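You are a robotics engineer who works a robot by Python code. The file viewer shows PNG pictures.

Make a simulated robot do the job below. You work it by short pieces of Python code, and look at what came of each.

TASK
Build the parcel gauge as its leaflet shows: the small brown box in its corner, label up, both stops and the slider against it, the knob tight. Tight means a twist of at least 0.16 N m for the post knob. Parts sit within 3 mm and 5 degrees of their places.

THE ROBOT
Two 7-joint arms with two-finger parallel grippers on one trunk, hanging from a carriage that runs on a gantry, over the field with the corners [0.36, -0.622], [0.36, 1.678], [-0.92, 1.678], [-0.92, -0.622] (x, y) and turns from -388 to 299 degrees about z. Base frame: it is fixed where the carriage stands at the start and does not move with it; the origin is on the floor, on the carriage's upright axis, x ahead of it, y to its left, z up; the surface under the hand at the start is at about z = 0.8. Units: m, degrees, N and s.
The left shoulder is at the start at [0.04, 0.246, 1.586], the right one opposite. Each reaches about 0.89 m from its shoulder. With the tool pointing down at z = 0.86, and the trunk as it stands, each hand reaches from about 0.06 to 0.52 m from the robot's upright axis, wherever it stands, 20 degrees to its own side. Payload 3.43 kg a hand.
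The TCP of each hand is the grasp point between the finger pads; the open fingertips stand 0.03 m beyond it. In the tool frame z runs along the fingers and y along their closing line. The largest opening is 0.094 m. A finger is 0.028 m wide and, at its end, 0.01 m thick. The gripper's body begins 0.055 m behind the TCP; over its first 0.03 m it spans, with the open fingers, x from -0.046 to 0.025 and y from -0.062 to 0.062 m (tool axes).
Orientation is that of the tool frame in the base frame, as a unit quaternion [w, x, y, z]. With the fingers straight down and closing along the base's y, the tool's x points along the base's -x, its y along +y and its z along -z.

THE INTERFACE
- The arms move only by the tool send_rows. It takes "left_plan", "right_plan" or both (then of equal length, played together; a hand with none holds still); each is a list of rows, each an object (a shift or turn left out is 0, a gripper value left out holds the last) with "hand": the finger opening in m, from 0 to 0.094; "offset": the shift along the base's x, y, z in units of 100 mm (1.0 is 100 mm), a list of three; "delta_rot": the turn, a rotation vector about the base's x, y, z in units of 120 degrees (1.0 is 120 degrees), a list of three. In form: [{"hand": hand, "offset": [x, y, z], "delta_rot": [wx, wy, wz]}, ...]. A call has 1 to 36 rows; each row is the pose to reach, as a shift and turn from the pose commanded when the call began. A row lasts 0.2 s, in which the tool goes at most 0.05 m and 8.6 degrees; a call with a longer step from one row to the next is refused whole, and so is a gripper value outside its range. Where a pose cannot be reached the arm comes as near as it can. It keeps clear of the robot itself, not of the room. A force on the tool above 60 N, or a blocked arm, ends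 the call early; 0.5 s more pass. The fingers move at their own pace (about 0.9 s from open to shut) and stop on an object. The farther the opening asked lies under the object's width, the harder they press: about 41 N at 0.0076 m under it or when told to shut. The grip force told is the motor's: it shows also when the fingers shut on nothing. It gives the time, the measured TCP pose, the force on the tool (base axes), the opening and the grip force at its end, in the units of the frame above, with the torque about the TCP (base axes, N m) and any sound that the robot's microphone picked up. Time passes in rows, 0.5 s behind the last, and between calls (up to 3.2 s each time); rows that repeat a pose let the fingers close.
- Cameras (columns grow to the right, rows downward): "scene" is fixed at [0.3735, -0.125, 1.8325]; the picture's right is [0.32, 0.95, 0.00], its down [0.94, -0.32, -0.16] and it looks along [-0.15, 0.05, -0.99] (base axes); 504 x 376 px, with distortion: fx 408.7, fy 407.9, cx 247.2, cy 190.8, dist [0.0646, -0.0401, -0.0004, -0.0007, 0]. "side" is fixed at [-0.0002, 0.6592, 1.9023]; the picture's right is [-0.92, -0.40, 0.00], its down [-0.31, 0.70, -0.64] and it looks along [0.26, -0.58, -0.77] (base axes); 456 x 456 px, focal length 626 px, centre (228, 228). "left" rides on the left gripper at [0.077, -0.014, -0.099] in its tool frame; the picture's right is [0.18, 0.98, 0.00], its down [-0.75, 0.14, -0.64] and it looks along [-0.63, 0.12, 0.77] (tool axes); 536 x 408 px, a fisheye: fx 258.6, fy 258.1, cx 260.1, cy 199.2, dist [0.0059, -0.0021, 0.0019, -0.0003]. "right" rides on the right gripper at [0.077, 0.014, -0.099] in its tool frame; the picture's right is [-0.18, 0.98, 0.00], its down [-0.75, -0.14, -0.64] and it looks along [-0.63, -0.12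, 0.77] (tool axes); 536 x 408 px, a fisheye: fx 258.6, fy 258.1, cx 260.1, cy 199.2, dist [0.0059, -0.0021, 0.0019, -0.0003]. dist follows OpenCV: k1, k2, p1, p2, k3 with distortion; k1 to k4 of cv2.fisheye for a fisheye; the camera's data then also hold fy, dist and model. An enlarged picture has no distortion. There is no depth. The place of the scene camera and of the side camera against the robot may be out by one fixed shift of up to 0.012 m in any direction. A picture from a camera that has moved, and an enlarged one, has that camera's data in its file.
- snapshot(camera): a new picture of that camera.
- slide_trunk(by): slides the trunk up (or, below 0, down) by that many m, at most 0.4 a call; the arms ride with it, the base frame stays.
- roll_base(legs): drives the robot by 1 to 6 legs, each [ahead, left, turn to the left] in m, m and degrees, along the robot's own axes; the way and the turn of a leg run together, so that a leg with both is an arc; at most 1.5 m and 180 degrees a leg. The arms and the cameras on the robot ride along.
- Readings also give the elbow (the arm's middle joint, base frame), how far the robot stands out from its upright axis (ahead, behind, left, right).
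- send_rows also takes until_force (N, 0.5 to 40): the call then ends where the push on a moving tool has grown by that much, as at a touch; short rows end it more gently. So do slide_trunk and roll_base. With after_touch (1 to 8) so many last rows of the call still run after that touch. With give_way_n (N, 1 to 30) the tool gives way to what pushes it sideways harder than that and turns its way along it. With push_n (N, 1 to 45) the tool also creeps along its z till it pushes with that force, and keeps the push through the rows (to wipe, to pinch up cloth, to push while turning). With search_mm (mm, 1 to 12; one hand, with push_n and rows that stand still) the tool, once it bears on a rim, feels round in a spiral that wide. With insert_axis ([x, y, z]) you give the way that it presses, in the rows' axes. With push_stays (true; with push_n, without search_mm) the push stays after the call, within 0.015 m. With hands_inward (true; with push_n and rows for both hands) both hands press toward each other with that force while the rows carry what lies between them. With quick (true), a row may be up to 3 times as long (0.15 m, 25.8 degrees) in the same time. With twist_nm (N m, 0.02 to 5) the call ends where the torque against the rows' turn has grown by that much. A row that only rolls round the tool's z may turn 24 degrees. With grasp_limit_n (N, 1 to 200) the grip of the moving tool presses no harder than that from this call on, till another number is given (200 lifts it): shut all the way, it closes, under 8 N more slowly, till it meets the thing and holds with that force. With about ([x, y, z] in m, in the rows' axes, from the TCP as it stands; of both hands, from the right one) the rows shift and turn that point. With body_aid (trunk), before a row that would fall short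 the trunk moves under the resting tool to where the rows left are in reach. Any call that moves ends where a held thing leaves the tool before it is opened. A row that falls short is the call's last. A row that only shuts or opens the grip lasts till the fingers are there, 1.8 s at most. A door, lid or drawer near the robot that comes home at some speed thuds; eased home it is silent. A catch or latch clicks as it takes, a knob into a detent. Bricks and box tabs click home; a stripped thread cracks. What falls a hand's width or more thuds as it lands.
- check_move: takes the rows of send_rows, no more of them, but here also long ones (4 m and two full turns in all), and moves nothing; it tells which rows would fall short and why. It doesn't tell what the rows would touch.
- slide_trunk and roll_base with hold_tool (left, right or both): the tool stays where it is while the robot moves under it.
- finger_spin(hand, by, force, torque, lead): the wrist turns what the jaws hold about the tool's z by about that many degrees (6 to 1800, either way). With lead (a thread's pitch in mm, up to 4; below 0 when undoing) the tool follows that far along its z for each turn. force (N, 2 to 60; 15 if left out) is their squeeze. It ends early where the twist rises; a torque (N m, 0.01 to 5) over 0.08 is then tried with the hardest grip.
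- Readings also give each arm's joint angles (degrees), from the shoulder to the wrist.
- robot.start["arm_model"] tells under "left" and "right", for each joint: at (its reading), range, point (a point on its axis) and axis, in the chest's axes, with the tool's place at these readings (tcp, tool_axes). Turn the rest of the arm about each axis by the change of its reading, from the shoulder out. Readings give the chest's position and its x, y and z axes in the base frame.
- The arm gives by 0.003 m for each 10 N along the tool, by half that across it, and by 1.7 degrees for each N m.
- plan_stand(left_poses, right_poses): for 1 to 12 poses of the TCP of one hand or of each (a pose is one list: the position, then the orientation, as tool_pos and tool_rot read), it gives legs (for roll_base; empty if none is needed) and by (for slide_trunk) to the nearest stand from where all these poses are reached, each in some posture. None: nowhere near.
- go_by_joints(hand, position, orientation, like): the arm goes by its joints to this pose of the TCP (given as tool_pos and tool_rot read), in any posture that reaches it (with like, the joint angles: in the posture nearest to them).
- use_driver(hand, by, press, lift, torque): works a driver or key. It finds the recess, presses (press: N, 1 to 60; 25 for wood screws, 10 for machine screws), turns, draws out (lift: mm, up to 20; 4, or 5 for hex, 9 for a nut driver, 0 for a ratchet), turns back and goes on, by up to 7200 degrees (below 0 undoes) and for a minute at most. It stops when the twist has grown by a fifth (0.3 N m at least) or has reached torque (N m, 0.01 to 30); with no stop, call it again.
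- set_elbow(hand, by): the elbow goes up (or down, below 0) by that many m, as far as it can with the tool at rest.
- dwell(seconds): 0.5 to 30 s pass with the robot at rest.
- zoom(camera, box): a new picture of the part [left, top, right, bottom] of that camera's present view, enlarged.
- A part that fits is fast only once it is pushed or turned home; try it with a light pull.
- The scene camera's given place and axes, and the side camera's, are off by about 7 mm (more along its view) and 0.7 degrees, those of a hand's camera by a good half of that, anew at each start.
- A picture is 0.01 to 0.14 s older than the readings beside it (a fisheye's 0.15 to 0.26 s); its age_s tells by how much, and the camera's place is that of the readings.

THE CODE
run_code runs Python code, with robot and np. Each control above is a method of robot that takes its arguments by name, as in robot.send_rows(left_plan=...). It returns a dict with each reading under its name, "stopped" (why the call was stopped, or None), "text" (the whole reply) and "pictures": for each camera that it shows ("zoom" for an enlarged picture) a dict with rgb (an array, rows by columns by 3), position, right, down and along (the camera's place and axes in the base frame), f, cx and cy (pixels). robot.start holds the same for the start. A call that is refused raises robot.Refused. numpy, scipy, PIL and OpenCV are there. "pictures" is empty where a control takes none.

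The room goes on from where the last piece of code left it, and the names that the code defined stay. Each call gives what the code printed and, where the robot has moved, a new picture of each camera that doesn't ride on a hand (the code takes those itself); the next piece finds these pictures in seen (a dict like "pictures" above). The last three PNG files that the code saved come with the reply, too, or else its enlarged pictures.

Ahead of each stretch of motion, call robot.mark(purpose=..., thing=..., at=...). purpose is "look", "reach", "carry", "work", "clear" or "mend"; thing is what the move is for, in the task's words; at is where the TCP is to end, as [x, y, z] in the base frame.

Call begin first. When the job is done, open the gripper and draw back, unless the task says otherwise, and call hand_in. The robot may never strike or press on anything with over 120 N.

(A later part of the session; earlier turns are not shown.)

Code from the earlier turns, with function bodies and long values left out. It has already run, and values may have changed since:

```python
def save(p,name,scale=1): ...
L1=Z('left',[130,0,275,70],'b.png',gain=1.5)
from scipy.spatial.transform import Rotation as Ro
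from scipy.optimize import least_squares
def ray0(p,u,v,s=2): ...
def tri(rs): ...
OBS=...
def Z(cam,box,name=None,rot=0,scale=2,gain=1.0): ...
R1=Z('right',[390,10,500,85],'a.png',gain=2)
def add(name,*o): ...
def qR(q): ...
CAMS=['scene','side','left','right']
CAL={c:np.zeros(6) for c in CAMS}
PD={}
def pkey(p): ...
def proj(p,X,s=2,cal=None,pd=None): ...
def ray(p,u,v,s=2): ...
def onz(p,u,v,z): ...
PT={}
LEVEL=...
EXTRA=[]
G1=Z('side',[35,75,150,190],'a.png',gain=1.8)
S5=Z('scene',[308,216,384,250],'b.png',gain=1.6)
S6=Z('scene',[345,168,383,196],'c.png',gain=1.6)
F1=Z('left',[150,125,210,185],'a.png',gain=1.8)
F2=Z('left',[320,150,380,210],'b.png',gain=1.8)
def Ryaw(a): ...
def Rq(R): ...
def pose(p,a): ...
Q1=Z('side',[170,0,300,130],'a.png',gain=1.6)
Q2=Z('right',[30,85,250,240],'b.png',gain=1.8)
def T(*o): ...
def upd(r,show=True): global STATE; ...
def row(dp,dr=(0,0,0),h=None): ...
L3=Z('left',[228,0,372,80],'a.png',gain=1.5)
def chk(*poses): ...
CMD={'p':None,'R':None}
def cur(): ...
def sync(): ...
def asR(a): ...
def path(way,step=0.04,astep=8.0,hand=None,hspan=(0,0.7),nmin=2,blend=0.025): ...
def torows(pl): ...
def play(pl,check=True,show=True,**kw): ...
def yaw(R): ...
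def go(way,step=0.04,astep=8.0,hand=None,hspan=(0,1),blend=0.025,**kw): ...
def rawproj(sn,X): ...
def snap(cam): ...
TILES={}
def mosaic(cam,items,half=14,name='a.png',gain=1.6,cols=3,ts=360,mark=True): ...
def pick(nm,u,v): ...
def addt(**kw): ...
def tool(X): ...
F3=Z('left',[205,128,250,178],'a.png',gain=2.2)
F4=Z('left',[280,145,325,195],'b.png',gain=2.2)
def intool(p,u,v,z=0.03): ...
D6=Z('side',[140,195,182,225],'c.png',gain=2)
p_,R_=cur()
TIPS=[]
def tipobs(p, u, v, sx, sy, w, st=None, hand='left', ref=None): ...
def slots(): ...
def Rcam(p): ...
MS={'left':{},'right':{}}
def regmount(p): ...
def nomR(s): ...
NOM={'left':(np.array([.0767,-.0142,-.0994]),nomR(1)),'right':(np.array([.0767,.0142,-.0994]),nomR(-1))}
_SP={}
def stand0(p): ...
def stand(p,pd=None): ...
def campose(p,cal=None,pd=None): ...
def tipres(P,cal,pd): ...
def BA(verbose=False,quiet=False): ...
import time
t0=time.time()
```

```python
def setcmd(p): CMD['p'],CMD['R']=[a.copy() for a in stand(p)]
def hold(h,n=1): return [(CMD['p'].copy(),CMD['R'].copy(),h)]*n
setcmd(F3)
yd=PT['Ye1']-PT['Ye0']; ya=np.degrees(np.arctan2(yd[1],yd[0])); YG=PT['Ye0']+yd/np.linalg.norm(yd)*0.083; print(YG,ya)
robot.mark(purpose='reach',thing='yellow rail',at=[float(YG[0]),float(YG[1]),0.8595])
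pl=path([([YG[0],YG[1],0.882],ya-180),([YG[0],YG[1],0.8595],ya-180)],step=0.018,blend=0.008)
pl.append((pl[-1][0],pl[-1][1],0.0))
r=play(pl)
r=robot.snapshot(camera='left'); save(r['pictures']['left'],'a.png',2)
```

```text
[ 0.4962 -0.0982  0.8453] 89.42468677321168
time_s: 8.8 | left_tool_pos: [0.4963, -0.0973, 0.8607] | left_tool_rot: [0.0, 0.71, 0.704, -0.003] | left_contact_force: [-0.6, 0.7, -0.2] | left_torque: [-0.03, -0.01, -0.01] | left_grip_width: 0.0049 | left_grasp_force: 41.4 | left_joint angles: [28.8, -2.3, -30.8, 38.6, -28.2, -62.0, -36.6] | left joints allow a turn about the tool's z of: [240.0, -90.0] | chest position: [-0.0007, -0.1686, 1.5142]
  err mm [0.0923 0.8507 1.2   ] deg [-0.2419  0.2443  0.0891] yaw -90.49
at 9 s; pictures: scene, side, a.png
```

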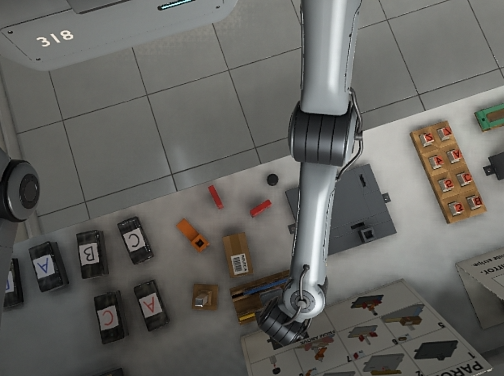

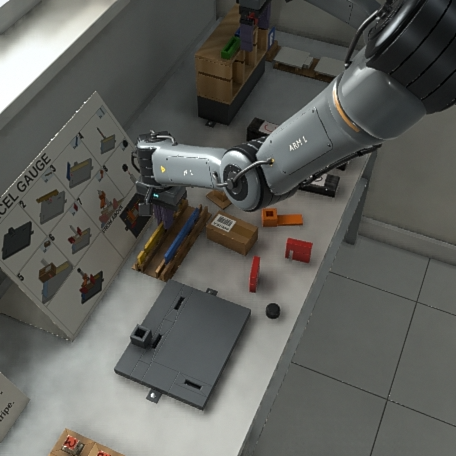

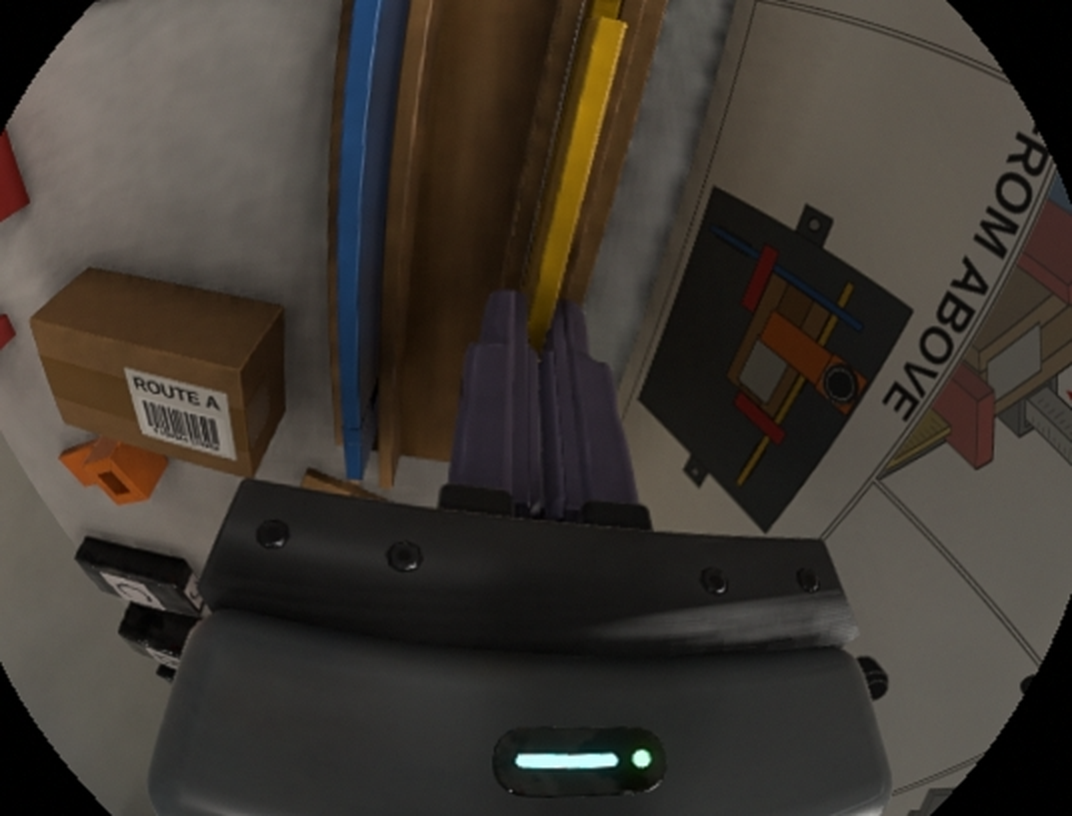

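```python
sl=slots(); yx=(sl['Y1'][0]+sl['Y2'][0])/2
notch=(PT['Yn0']+PT['Yn1'])/2; dn=np.linalg.norm(notch-YG); ty=sl['B'][1]-dn; print(dn,ty)
robot.mark(purpose='carry',thing='yellow rail',at=[float(yx),float(ty),0.861])
p0=CMD['p'].copy()
r=go([([p0[0],p0[1],0.925],ya-180),([yx,ty,0.925],-90),([yx,ty,0.881],-90)],step=0.03,blend=0.018)
r=robot.snapshot(camera='left'); save(r['pictures']['left'],'a.png',2)
D7=Z('side',[115,255,235,375],'b.png',gain=1.5)
```

```text
0.09519449724621219 0.12183987610119525
time_s: 11.8 | left_tool_pos: [0.3774, 0.1221, 0.8822] | left_tool_rot: [0.002, 0.708, 0.706, -0.002] | left_contact_force: [-1.2, -0.7, -0.6] | left_torque: [-0.01, 0.0, 0.0] | left_grip_width: 0.0049 | left_grasp_force: 41.1 | left_joint angles: [-1.5, 15.4, -1.5, 79.3, -52.2, -70.1, -37.6] | left joints allow a turn about the tool's z of: [220.0, -210.0] | chest position: [-0.0007, -0.1687, 1.5141]
  err mm [-1.1343  0.2601  1.2   ] deg [-0.3242 -0.     -0.1621] yaw -90.16
at 12 s; pictures: scene, side, a.png, b.png
```

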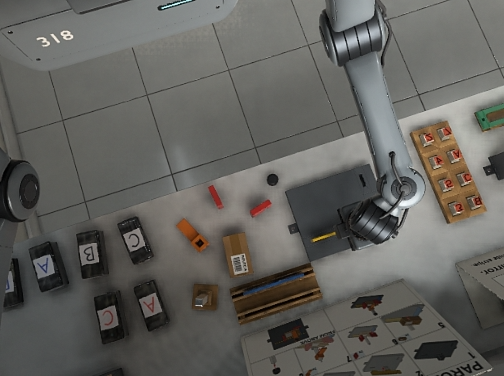

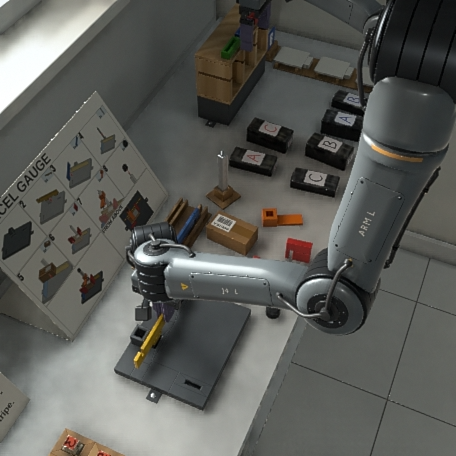

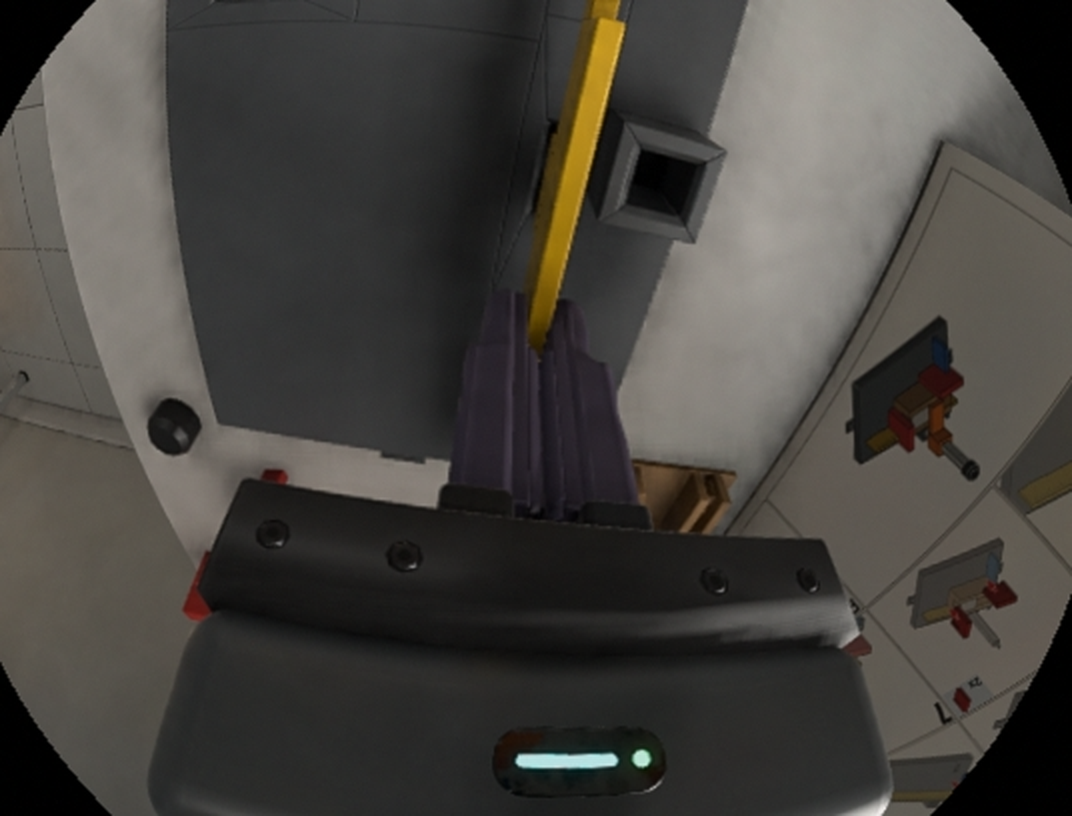

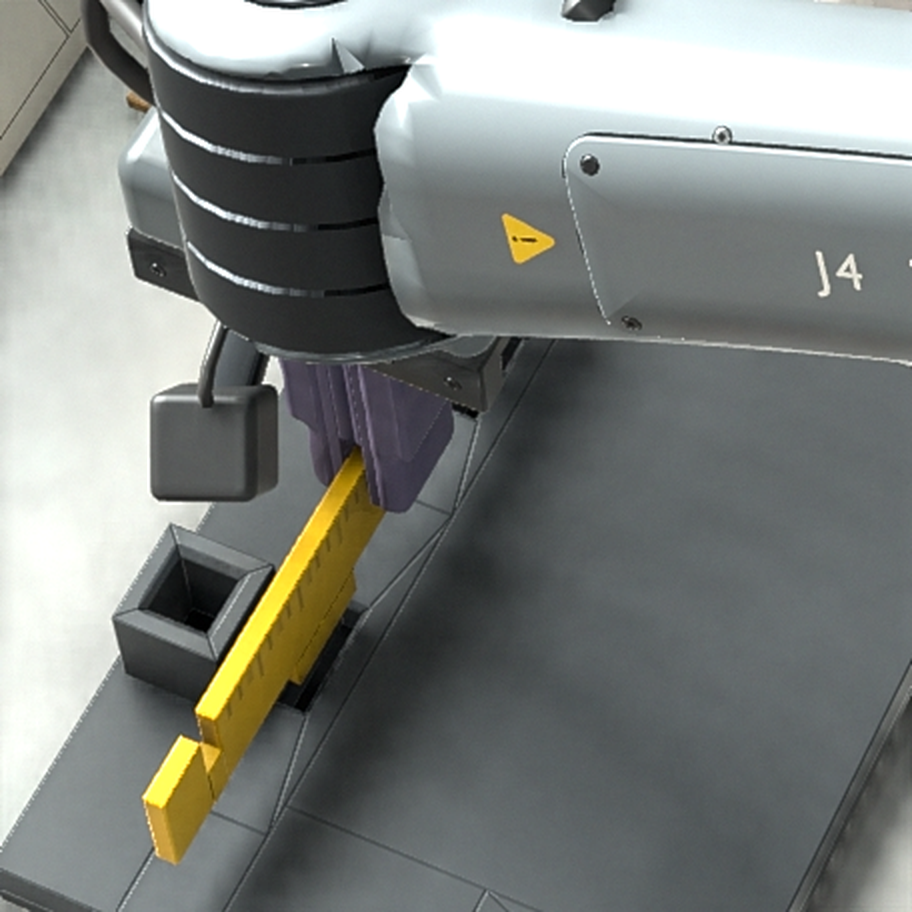

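```python
p_,R_=cur()
PT['hYn0']=p_+np.array([0,dn-.004,-.015]); PT['hYn1']=p_+np.array([0,dn+.004,-.015]); PT['hYe0']=p_+np.array([0,-.083,-.015]); PT['hYe1']=p_+np.array([0,.1167,-.015])
mosaic('left',['k1','k2','k3','k4','m3','m5','m6','A','hYn0'],half=10,cols=3,ts=330,name='a.png')
D8=Z('side',[128,325,173,372],'b.png',gain=1.7)
S7=Z('scene',[302,222,346,252],'c.png',gain=1.6)
```

```text
outside m6 183.511567398074 -27.532173831912502
at 12 s; pictures: a.png, b.png, c.png
```

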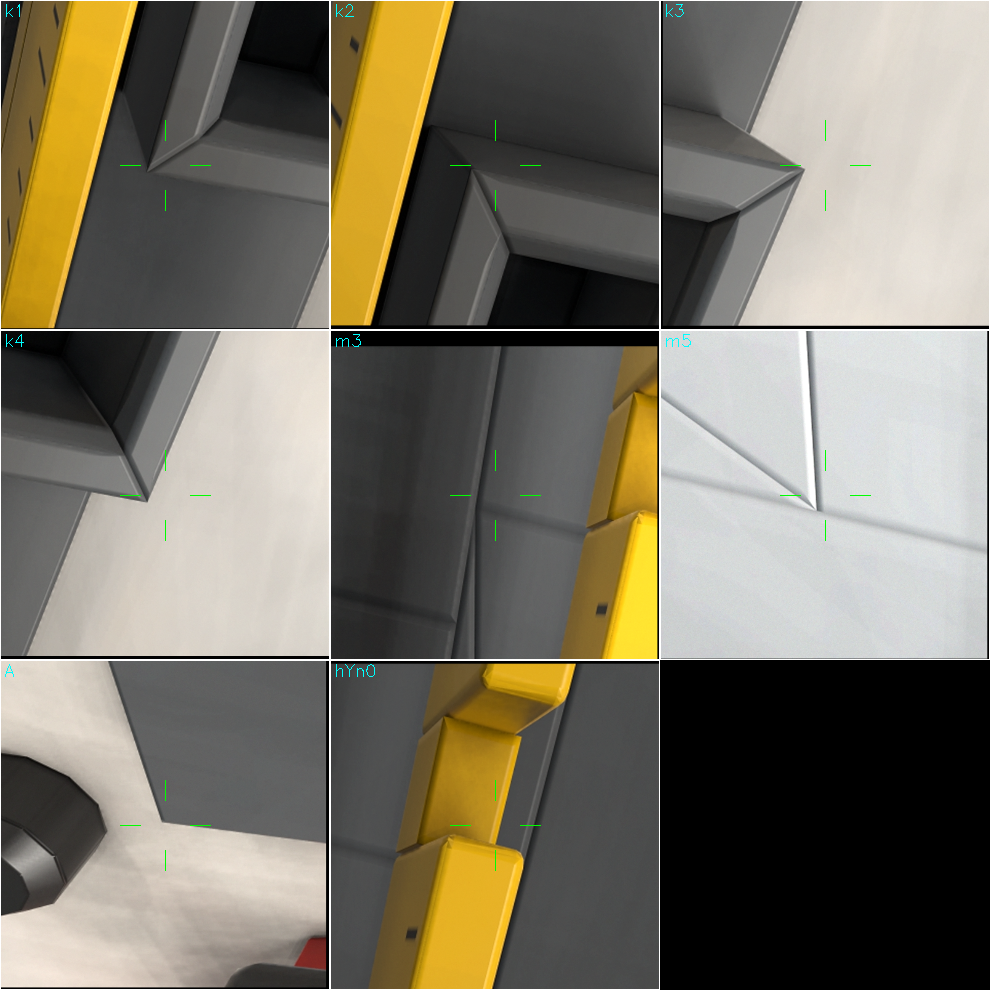

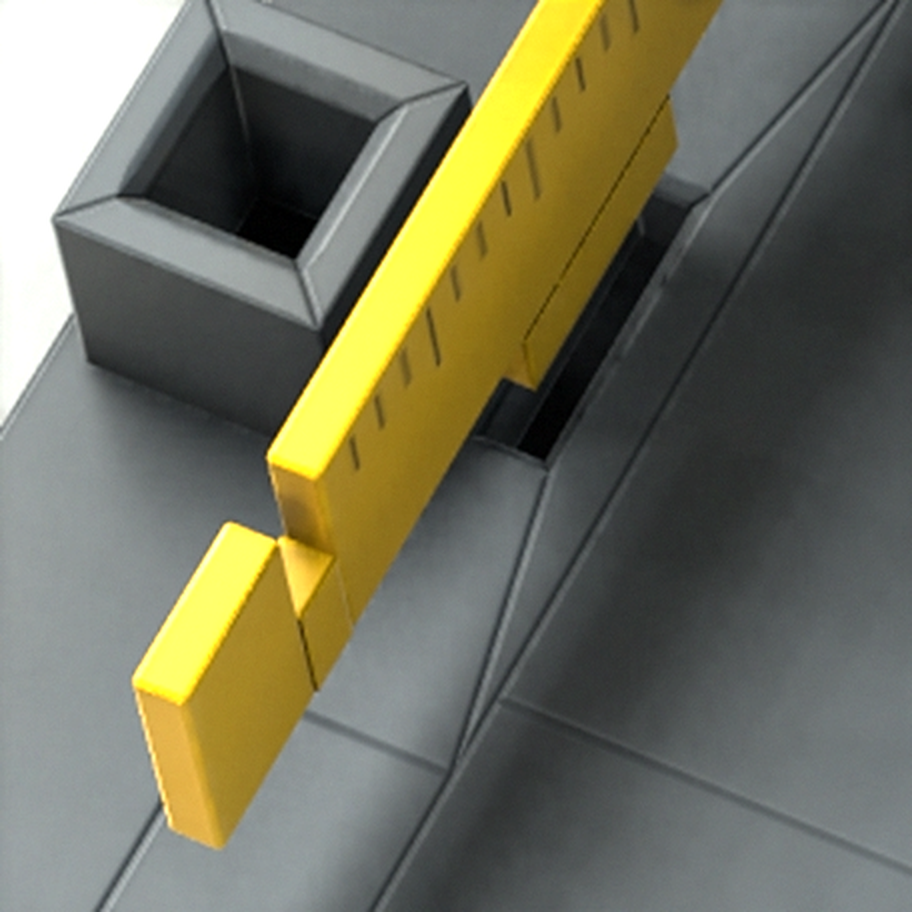

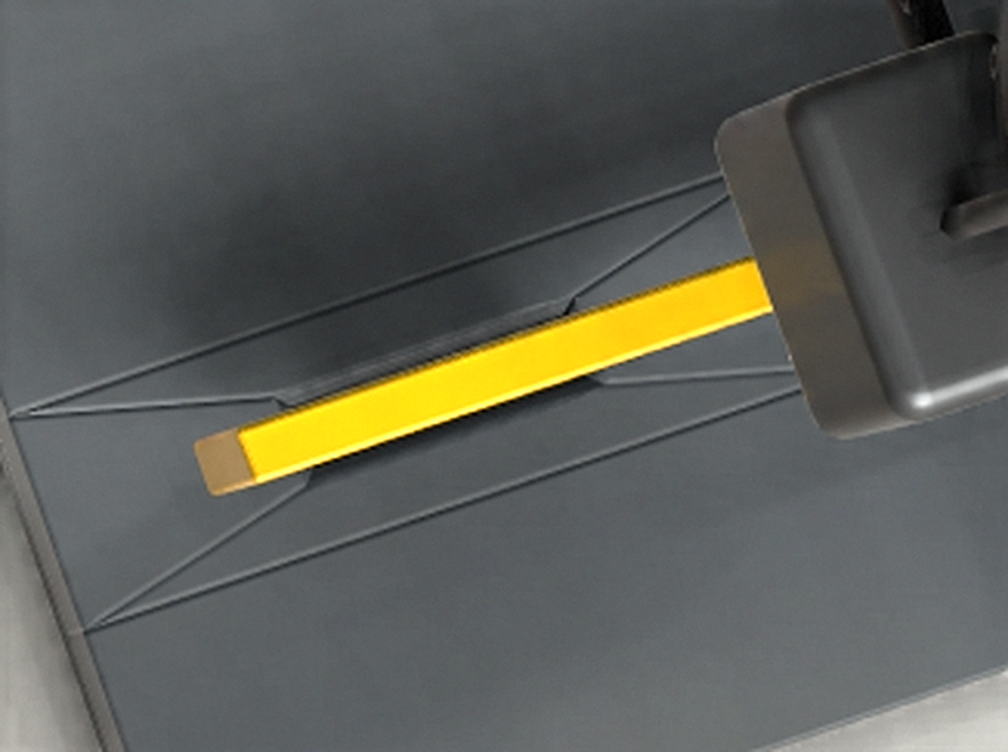

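```python
addt(k1=(148,171),k2=(471,168),k3=(805,169),k4=(147,502),m3=(476,510),m5=(819,511),A=(162,822),hYn0=(487,848))
add('hYn1',pick('hYn0',523,692),(D8,253,531)); add('hYn0',(D8,295,468))
add('k1',(D8,468,85)); add('k2',(D8,319,330)); add('k3',(D8,53,217)); add('m3',(D8,451,769)); add('m7',(S7,12,417)); add('m8',(S7,88,630))
LEVEL.append(['hYn0','hYn1'])
BA()
H1=TILES['k1'][0]; print('stand',stand(H1)[0],yaw(stand(H1)[1]),stand(H1)[1][:,2],'cmd',CMD['p'])
sl=slots(); print(sl); print(PT['hYn0'],PT['hYn1'],PT['A'],PT['B'],PT['C'],PT['D'])
zt=PT['hYn0'][2]
print('ends',onz(D8,158,693,zt),onz(S7,248,456,zt),onz(S7,760,286,zt))
def onx(p,u,v,x):
    o,d=ray(p,u,v); return o+d*(x-o[0])/d[0]
def ony(p,u,v,y):
    o,d=ray(p,u,v); return o+d*(y-o[1])/d[1]
xf=PT['hYn0'][0]-0.003
print('tab',[onx(D8,u,v,xf) for u,v in [(535,389),(678,146),(523,343),(669,95),(221,849),(184,703)]])
```

```text
rms sig 0.8097668199629628
 out Ye0 scene [0.412  3.5422]
 out so1 right [0.0913 3.6807]
scene [ 6.0209 -1.0858 -1.9059] [ 0.3017 -0.273  -0.3148]
side [ 1.766   9.4652 10.1062] [ 0.1017 -0.5314 -0.0535]
left [-1.9739 -4.2106 -3.3454] [ 0.0745 -0.1526  0.0324]
right [-1.6569 -0.4466 -4.2088] [-0.1735 -0.0074 -0.0955]
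stand [0.3779 0.1232 0.8825] -89.95902052480038 [-0.0008 -0.005  -1.    ] cmd [0.3785 0.1218 0.881 ]
{'Y1': array([0.3781, 0.0685, 0.816 ]), 'Y2': array([0.378, 0.164, 0.816]), 'B': array([0.2748, 0.2165, 0.816 ]), 'K': array([0.406 , 0.1738, 0.8437])}
[0.3781 0.2129 0.8661] [0.3781 0.2206 0.8664] [0.24   0.0238 0.8157] [0.2398 0.2485 0.8158] [0.425  0.0239 0.8159] [0.4247 0.2489 0.816 ]
ends [0.3778 0.2385 0.8661] [0.3782 0.0382 0.8661] [0.3784 0.0939 0.8661]
tab [array([0.3751, 0.178 , 0.826 ]), array([0.3751, 0.1481, 0.826 ]), array([0.3751, 0.1785, 0.8359]), array([0.3751, 0.1481, 0.836 ]), array([0.3751, 0.2383, 0.8366]), array([0.3751, 0.2383, 0.8659])]
at 12 s; pictures: none, as the robot has not moved
```

```python
setcmd(H1); p0=CMD['p'].copy(); Rk=CMD['R'].copy()
robot.mark(purpose='carry',thing='yellow rail',at=[float(p0[0]),float(p0[1]),float(p0[2]-0.02)])
pl=[(p0+np.array([0,0.0004,-d]),Rk,None) for d in (0.004,0.008,0.011,0.014,0.017,0.019,0.021,0.023,0.025)]
r=play(pl,until_force=12)
print(cur()[0]-p0)
D9=Z('side',[128,325,178,378],'b.png',gain=1.7)
```

```text
time_s: 14.3 | left_tool_pos: [0.3786, 0.1222, 0.8616] | left_tool_rot: [0.001, 0.708, 0.706, -0.002] | left_contact_force: [-0.4, 0.2, 0.1] | left_torque: [0.06, -0.03, -0.03] | left_grip_width: 0.0049 | left_grasp_force: 41.5 | left_joint angles: [-0.4, 17.1, -5.7, 75.4, -47.1, -66.1, -39.3] | left joints allow a turn about the tool's z of: [220.0, -190.0] | chest position: [-0.0007, -0.1686, 1.5139] | stopped in row 9 (left hand): the force on the tool changed by as much as was asked; the commanded pose now lies on the row's line, as far along as the tool got
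STOPPED stopped in row 9 (left hand): the force on the tool changed by as much as was asked; the commanded pose now lies on the row's line, as far along as the tool got
  err mm [0. 0. 0.] deg [0. 0. 0.] yaw -90.16
[ 0.0007 -0.001  -0.0209]
at 14 s; pictures: scene, side, b.png
```

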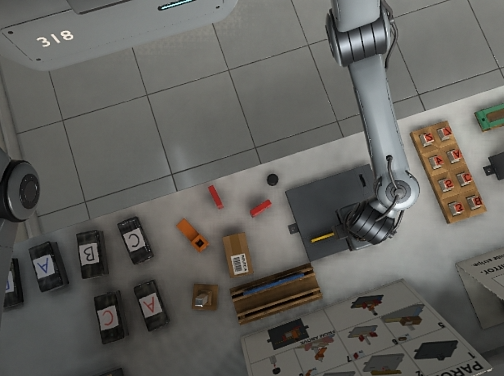

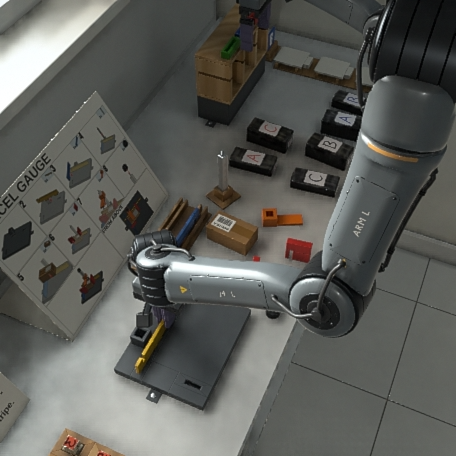

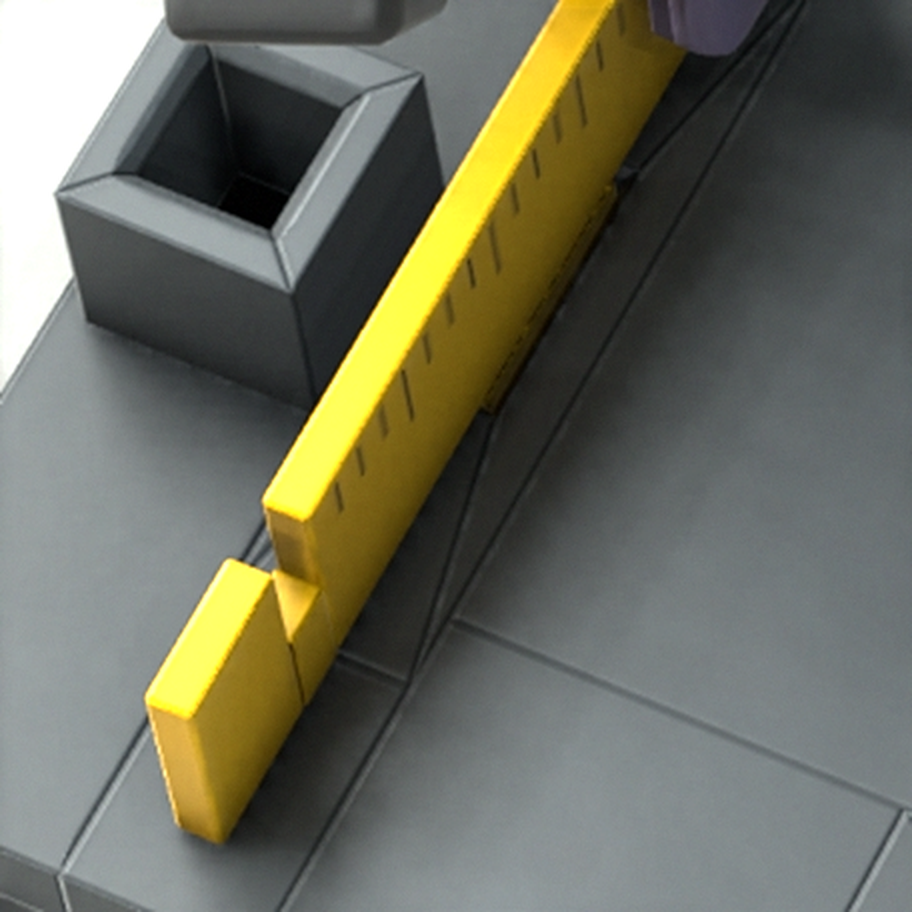

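```python
p0=CMD['p'].copy()
robot.mark(purpose='work',thing='yellow rail',at=[float(x) for x in p0])
r=play(hold(None,4),push_n=25,check=False)
print(r['text'])
D9=Z('side',[128,325,178,378],'a.png',gain=1.7)
```

```text
time_s: 15.3 | left_tool_pos: [0.3788, 0.1223, 0.8616] | left_tool_rot: [-0.001, 0.708, 0.706, -0.003] | left_contact_force: [-7.8, -3.5, 25.3] | left_mean force: [-5.56, -3.11, 21.46] | left_torque: [0.03, 0.25, 0.07] | left_grip_width: 0.0049 | left_grasp_force: 41.2 | left_joint angles: [-0.2, 17.1, -5.7, 75.0, -47.3, -66.2, -39.3] | left joints allow a turn about the tool's z of: [220.0, -180.0] | chest position: [-0.0008, -0.1684, 1.5141]
  err mm [0. 0. 0.] deg [0. 0. 0.] yaw -90.16
time_s: 15.3
left_tool_pos: [0.3788, 0.1223, 0.8616]
left_tool_rot: [-0.001, 0.708, 0.706, -0.003]
left_contact_force: [-7.8, -3.5, 25.3]
left_mean force: [-5.56, -3.11, 21.46]
left_torque: [0.03, 0.25, 0.07]
left_grip_width: 0.0049
left_grasp_force: 41.2
left_joint angles: [-0.2, 17.1, -5.7, 75.0, -47.3, -66.2, -39.3]
left_elbow: [0.0691, 0.1732, 1.1903]
right_tool_pos: [0.4873, -0.5791, 1.0388]
right_tool_rot: [0.0, 0.001, 1.0, 0.001]
right_contact_force: [0.3, 1.1, -0.3]
right_mean force: [-0.52, 0.04, 0.17]
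right_torque: [0.0, -0.01, 0.01]
right_grip_width: 0.0941
right_grasp_force: 0.1
right_joint angles: [13.9, 4.8, 19.8, 85.7, -0.9, -100.4, -19.5]
right_elbow: [0.1485, -0.4565, 1.1953]
left joints allow a turn about the tool's z of: [220.0, -180.0]
trunk travel left (down, up): [-0.668, 0.113]
robot x, y, heading: [0.0004, -0.1721, -0.4]
stands out: [0.537, 0.094, 0.411, 0.471]
chest position: [-0.0008, -0.1684, 1.5141]
chest axes: [[1.0, -0.0019, -0.0001], [0.0019, 1.0, 0.0003], [0.0001, -0.0003, 1.0]]
at 15 s; pictures: scene, side, a.png
```

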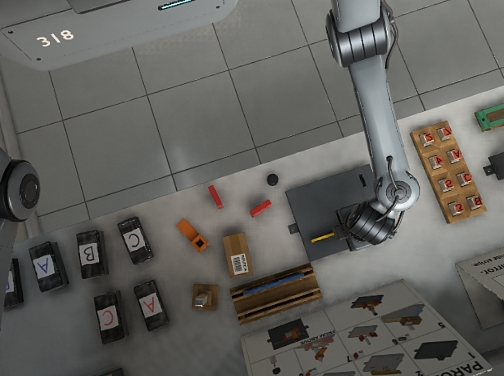

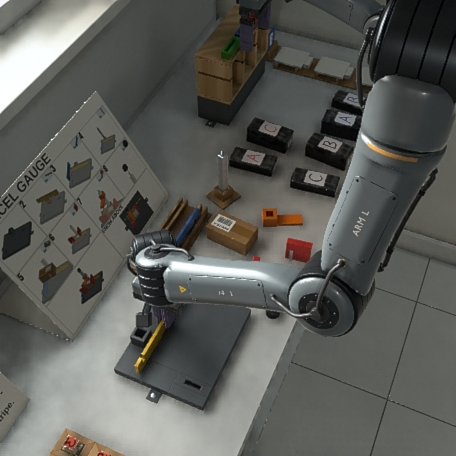

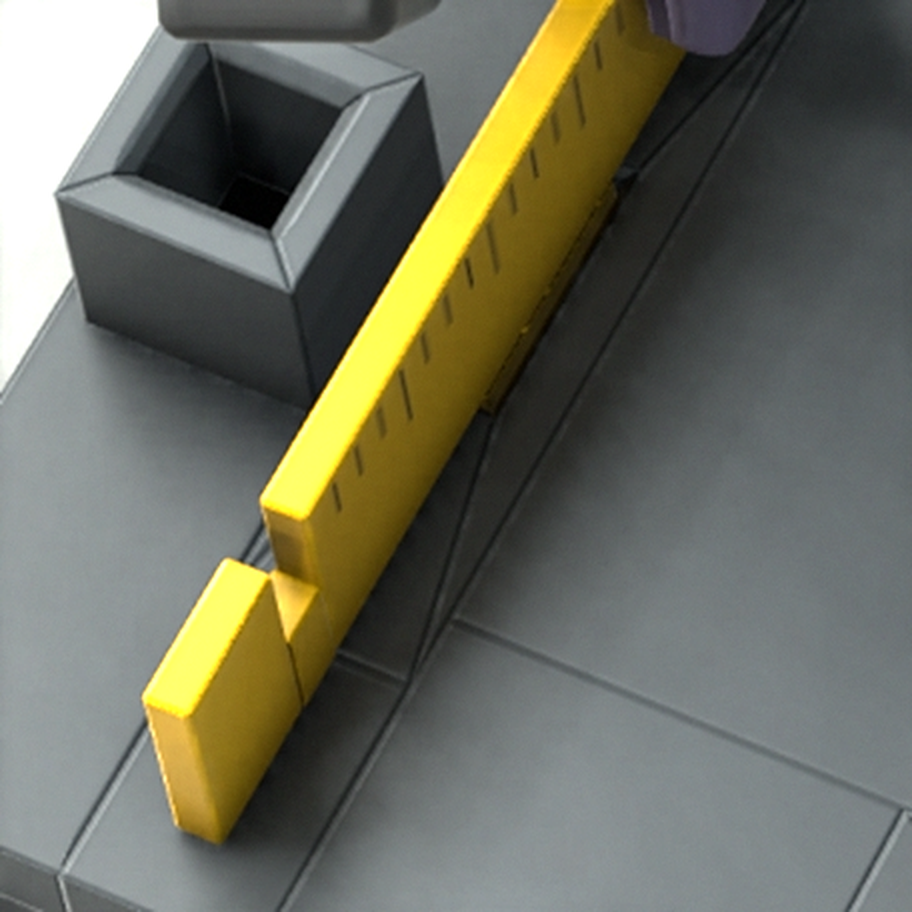

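```python
p0=CMD['p'].copy(); Rk=CMD['R'].copy()
r=play([(p0+np.array([0,0,d]),Rk,None) for d in (0.001,0.002,0.003)],until_force=5,check=False)
D9=Z('side',[128,325,178,378],'a.png',gain=1.7)
```

```text
time_s: 16.1 | left_tool_pos: [0.3788, 0.1223, 0.8616] | left_tool_rot: [0.001, 0.708, 0.707, -0.002] | left_contact_force: [-4.3, -1.2, 16.7] | left_torque: [-0.28, 0.15, -0.03] | left_grip_width: 0.0049 | left_grasp_force: 40.8 | left_joint angles: [-0.3, 17.2, -5.7, 75.3, -47.2, -66.1, -39.2] | left joints allow a turn about the tool's z of: [220.0, -180.0] | chest position: [-0.0007, -0.1685, 1.5139]
  err mm [ 0.  0. -3.] deg [-0.081  -0.2429  0.0817] yaw -90.08
at 16 s; pictures: scene, side, a.png
```

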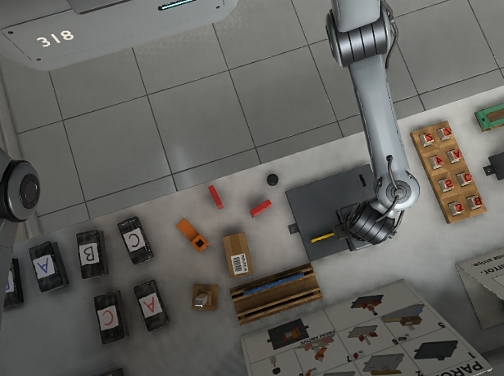

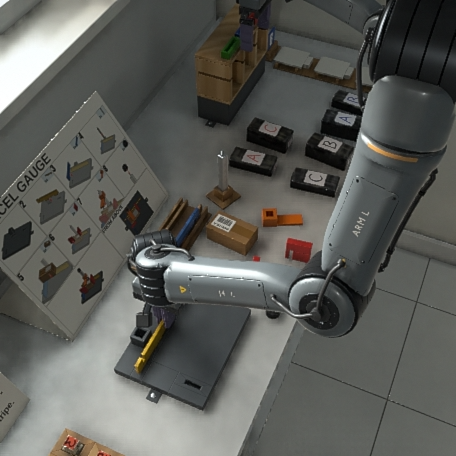

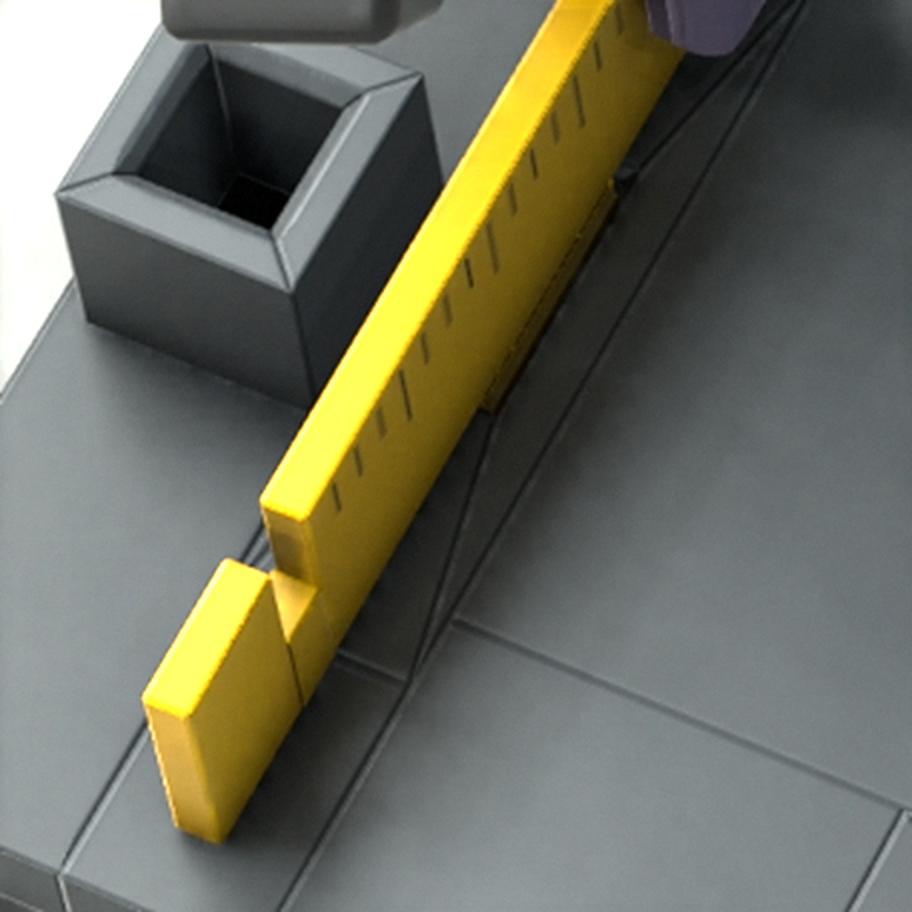

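```python
CMD['p']=cur()[0]-np.array([0,0,0.0058]); p0=CMD['p'].copy()
r=play([(p0+np.array([0,0,d]),Rk,None) for d in (0.003,0.006,0.0078,0.0078,0.0078)],check=False)
D9=Z('side',[128,325,178,378],'a.png',gain=1.7)
```

```text
time_s: 17.2 | left_tool_pos: [0.3785, 0.1233, 0.8647] | left_tool_rot: [0.002, 0.707, 0.707, -0.002] | left_contact_force: [-0.4, -0.2, -0.4] | left_mean force: [0.45, -0.08, -0.39] | left_torque: [-0.01, -0.04, 0.01] | left_grip_width: 0.0049 | left_grasp_force: 41.3 | left_joint angles: [-0.6, 17.1, -5.2, 75.9, -47.9, -66.4, -38.9] | left joints allow a turn about the tool's z of: [220.0, -190.0] | chest position: [-0.0007, -0.1686, 1.514]
  err mm [-0.3  1.   1.1] deg [-0.1621 -0.3237  0.163 ] yaw -90.0
at 17 s; pictures: scene, side, a.png
```

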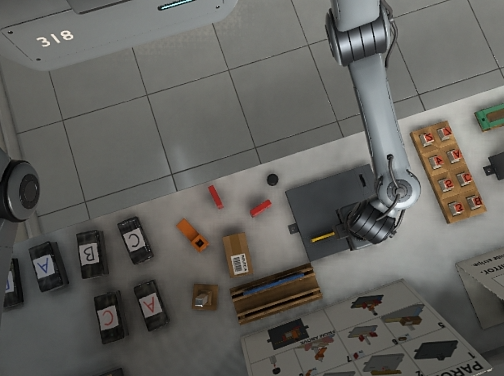

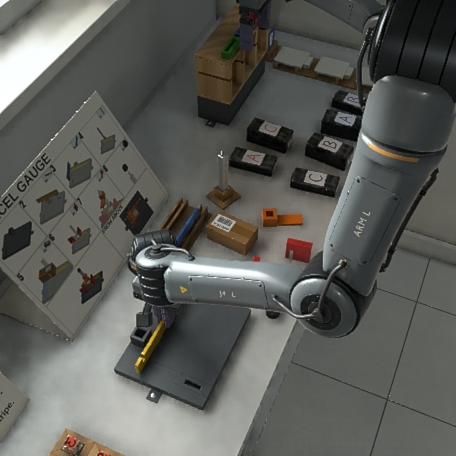

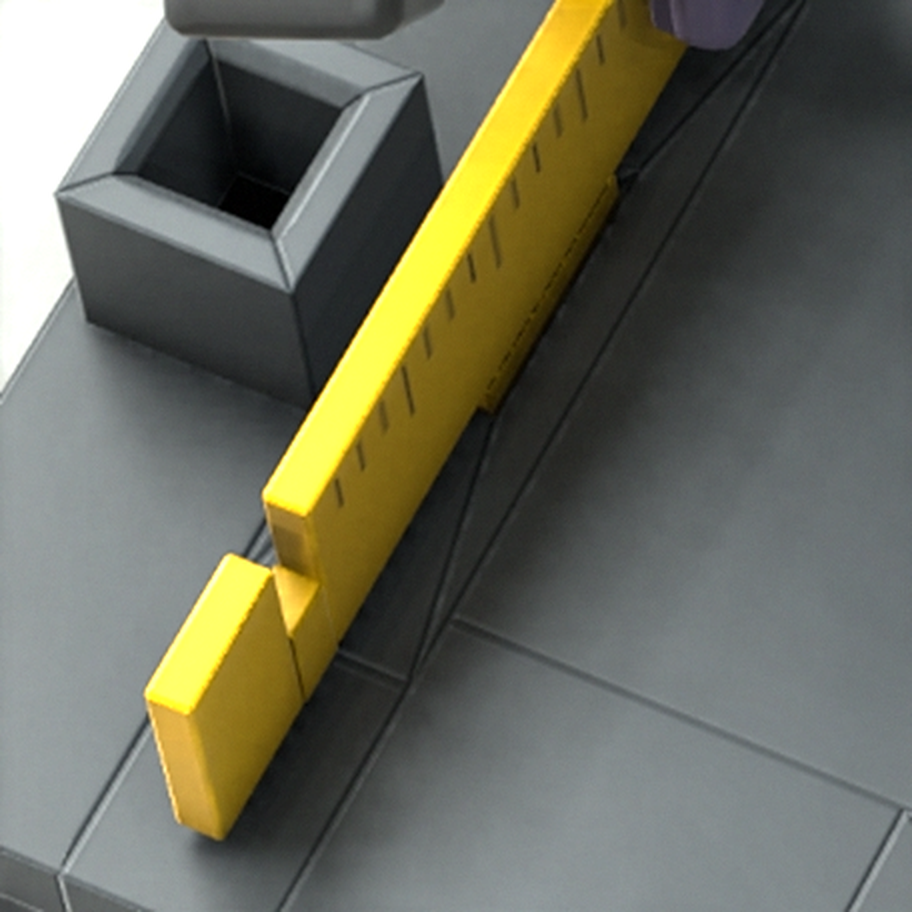

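```python
print('seated: top',onx(D9,168,707,0.378),'bottom corner',onx(D9,222,843,0.375),'notch',onx(D9,287,510,0.378))
print('now: top',onx(D9,168,702,0.378),'bottom corner',onx(D9,222,839,0.375))
```

```text
seated: top [0.378  0.2389 0.846 ] bottom corner [0.375  0.2392 0.8175] notch [0.378  0.2131 0.8455]
now: top [0.378  0.2387 0.8468] bottom corner [0.375  0.2391 0.8182]
at 17 s; pictures: none, as the robot has not moved
```

```python
p0=CMD['p'].copy()
r=play([(p0+np.array([0,0,-d]),Rk,None) for d in (0.002,0.004,0.006)],until_force=8,check=False)
bd=PT['Be1']-PT['Be0']; ba=np.degrees(np.arctan2(bd[1],bd[0])); BG=PT['Be0']+bd/np.linalg.norm(bd)*0.075; print(BG,ba,np.linalg.norm(bd))
p0=CMD['p'].copy()
robot.mark(purpose='clear',thing='yellow rail',at=[float(p0[0]),float(p0[1]),0.90])
r=play(hold(0.03),check=False)
robot.mark(purpose='reach',thing='blue rail',at=[float(BG[0]),float(BG[1]),0.86])
r=go([([p0[0],p0[1],0.905],-90),([BG[0],BG[1],0.915],ba-180),([BG[0],BG[1],0.887],ba-180)],step=0.035,blend=0.018)
PT['iYn0']=np.array([.378,.2128,.846]);PT['iYn1']=np.array([.378,.2206,.846])
mosaic('left',['Be0','Bn0','Bn1','lb1','lb2','lb3','lb4','bx1','bx2'],half=10,cols=3,ts=300,name='a.png')
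D10=Z('side',[118,280,208,375],'b.png',gain=1.5)
```

```text
time_s: 18.0 | left_tool_pos: [0.3793, 0.1239, 0.8606] | left_tool_rot: [0.001, 0.707, 0.707, -0.002] | left_contact_force: [-1.5, 0.0, 6.4] | left_torque: [-0.2, 0.08, -0.06] | left_grip_width: 0.0049 | left_grasp_force: 41.3 | left_joint angles: [-0.4, 17.3, -5.8, 75.3, -47.2, -66.0, -39.1] | left joints allow a turn about the tool's z of: [220.0, -190.0] | chest position: [-0.0008, -0.1685, 1.5142]
  err mm [0.5 1.6 3. ] deg [-0.0809 -0.2428  0.1627] yaw -90.0
[ 0.4461 -0.0808  0.845 ] 89.30763129634624 0.15006338154788718
time_s: 19.2 | left_tool_pos: [0.3794, 0.1239, 0.8607] | left_tool_rot: [0.001, 0.707, 0.707, -0.002] | left_contact_force: [-0.4, -0.4, -0.4] | left_mean force: [0.07, 0.21, 0.03] | left_torque: [0.02, 0.02, 0.0] | left_grip_width: 0.0299 | left_grasp_force: 0.1 | left_joint angles: [-0.4, 17.3, -5.7, 75.3, -47.3, -66.0, -39.1] | left joints allow a turn about the tool's z of: [220.0, -190.0] | chest position: [-0.0007, -0.1686, 1.514]
  err mm [0.6 1.6 3.1] deg [-0.0809 -0.2428  0.1627] yaw -90.0
time_s: 21.7 | left_tool_pos: [0.4435, -0.0789, 0.8861] | left_tool_rot: [-0.001, 0.71, 0.704, 0.003] | left_contact_force: [0.3, 0.7, -0.6] | left_torque: [0.02, -0.02, -0.02] | left_grip_width: 0.0299 | left_grasp_force: 0.0 | left_joint angles: [15.7, 3.9, -27.4, 63.8, -37.0, -73.0, -29.0] | left joints allow a turn about the tool's z of: [240.0, -130.0] | chest position: [-0.0007, -0.1686, 1.5141]
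  err mm [-2.6207  1.9145 -0.9   ] deg [ 0.3232 -0.164   0.2061] yaw -90.49
at 22 s; pictures: scene, side, a.png, b.png
```

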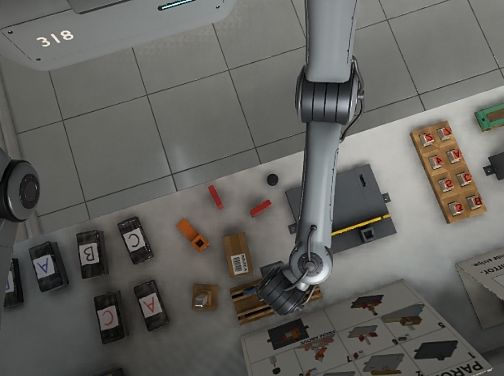

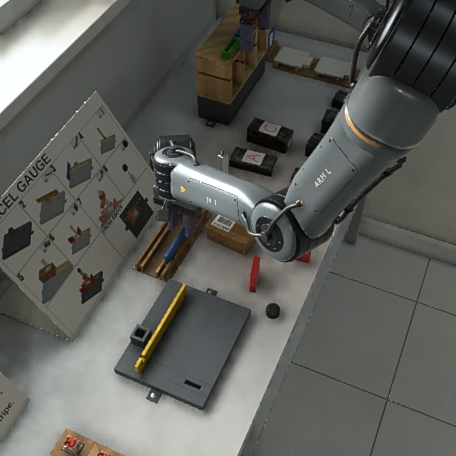

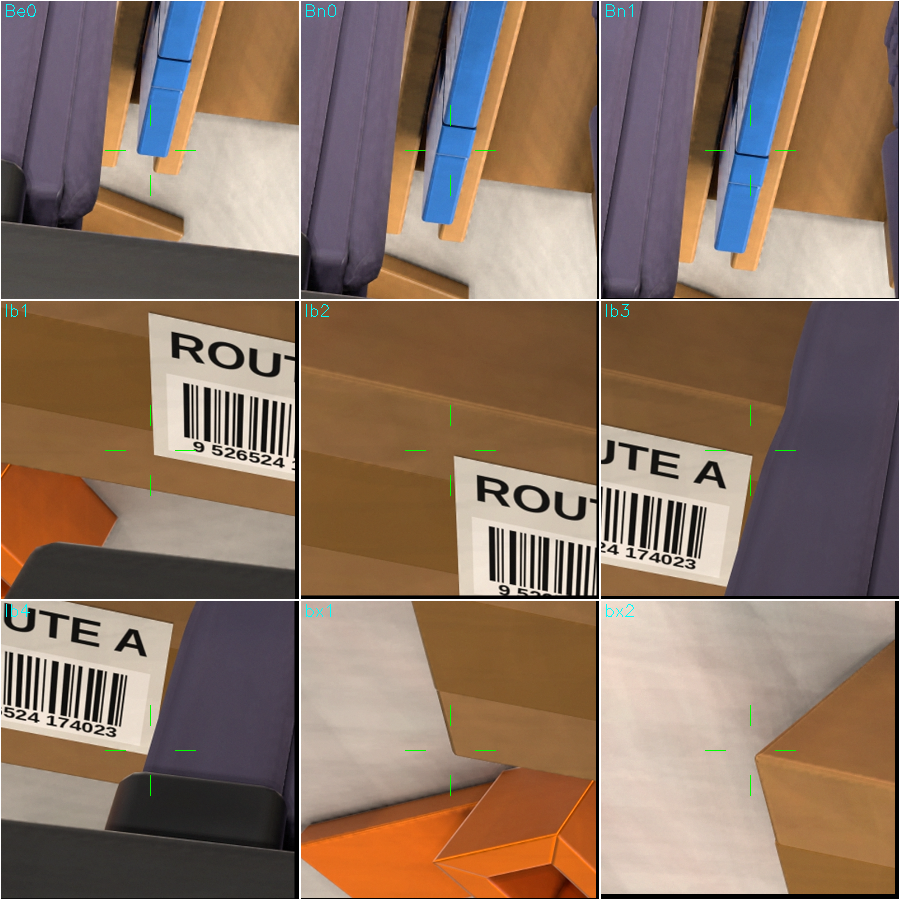

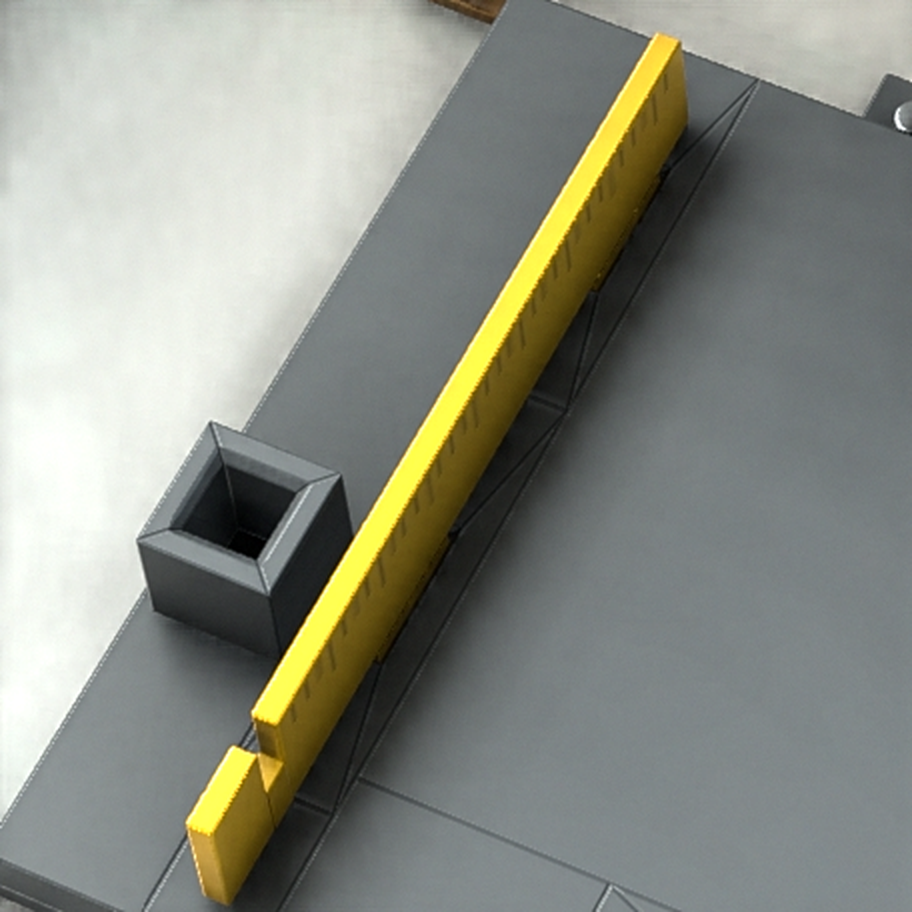

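```python
def locate(**kw):
    obs=[(nm,pick(nm,*uv)) for nm,uv in kw.items()]; p=obs[0][1][0]; k=pkey(p)
    def res(e):
        pd={k:e}; r=[e[:3]/0.0007,e[3:]/0.002]
        for nm,(q,u,v) in obs:
            mm=np.linalg.norm(PT[nm]-q['position'])/(2*q['f']); r.append((proj(q,PT[nm],2,None,pd)-[u,v])*mm/0.00025)
        return np.concatenate(r)
    s=least_squares(res,np.zeros(6),x_scale=0.001,loss='soft_l1',f_scale=1.5); PD[k]=s.x
    for nm,o in obs: add(nm,o)
    o,R=stand(p); print('stand',o,'yaw',round(yaw(R),2),'z',R[:,2],'shift',s.x[:3]*1000,'res mm',np.abs(s.fun[6:]).max()*.25)
    return p
H2=locate(Be0=(152,155),Bn0=(453,156),Bn1=(752,156),lb1=(154,455),lb2=(454,456),lb3=(752,456),bx1=(454,754),bx2=(755,757))
setcmd(H2)
pl=path([([BG[0],BG[1],0.876],ba-180),([BG[0],BG[1],0.860],ba-180)],step=0.014,blend=0.006)
pl.append((pl[-1][0],pl[-1][1],0.0))
r=play(pl)
r=robot.snapshot(camera='left'); save(r['pictures']['left'],'a.png',1.5)
```

```text
stand [ 0.4436 -0.0782  0.8866] yaw -90.4 z [ 0.0017  0.0047 -1.    ] shift [-0.519   0.9438 -0.3498] res mm 0.19383887068837033
time_s: 23.5 | left_tool_pos: [0.4476, -0.0832, 0.8608] | left_tool_rot: [0.001, 0.714, 0.701, -0.002] | left_contact_force: [0.5, -0.5, 0.5] | left_torque: [0.03, 0.0, 0.03] | left_grip_width: 0.0049 | left_grasp_force: 40.5 | left_joint angles: [18.5, 3.4, -30.8, 56.2, -33.5, -67.2, -30.9] | left joints allow a turn about the tool's z of: [240.0, -110.0] | chest position: [-0.0008, -0.1686, 1.514]
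  err mm [ 1.4793 -2.3855  0.8   ] deg [-0.2424  0.0824 -0.3604] yaw -91.05
at 24 s; pictures: scene, side, a.png
```

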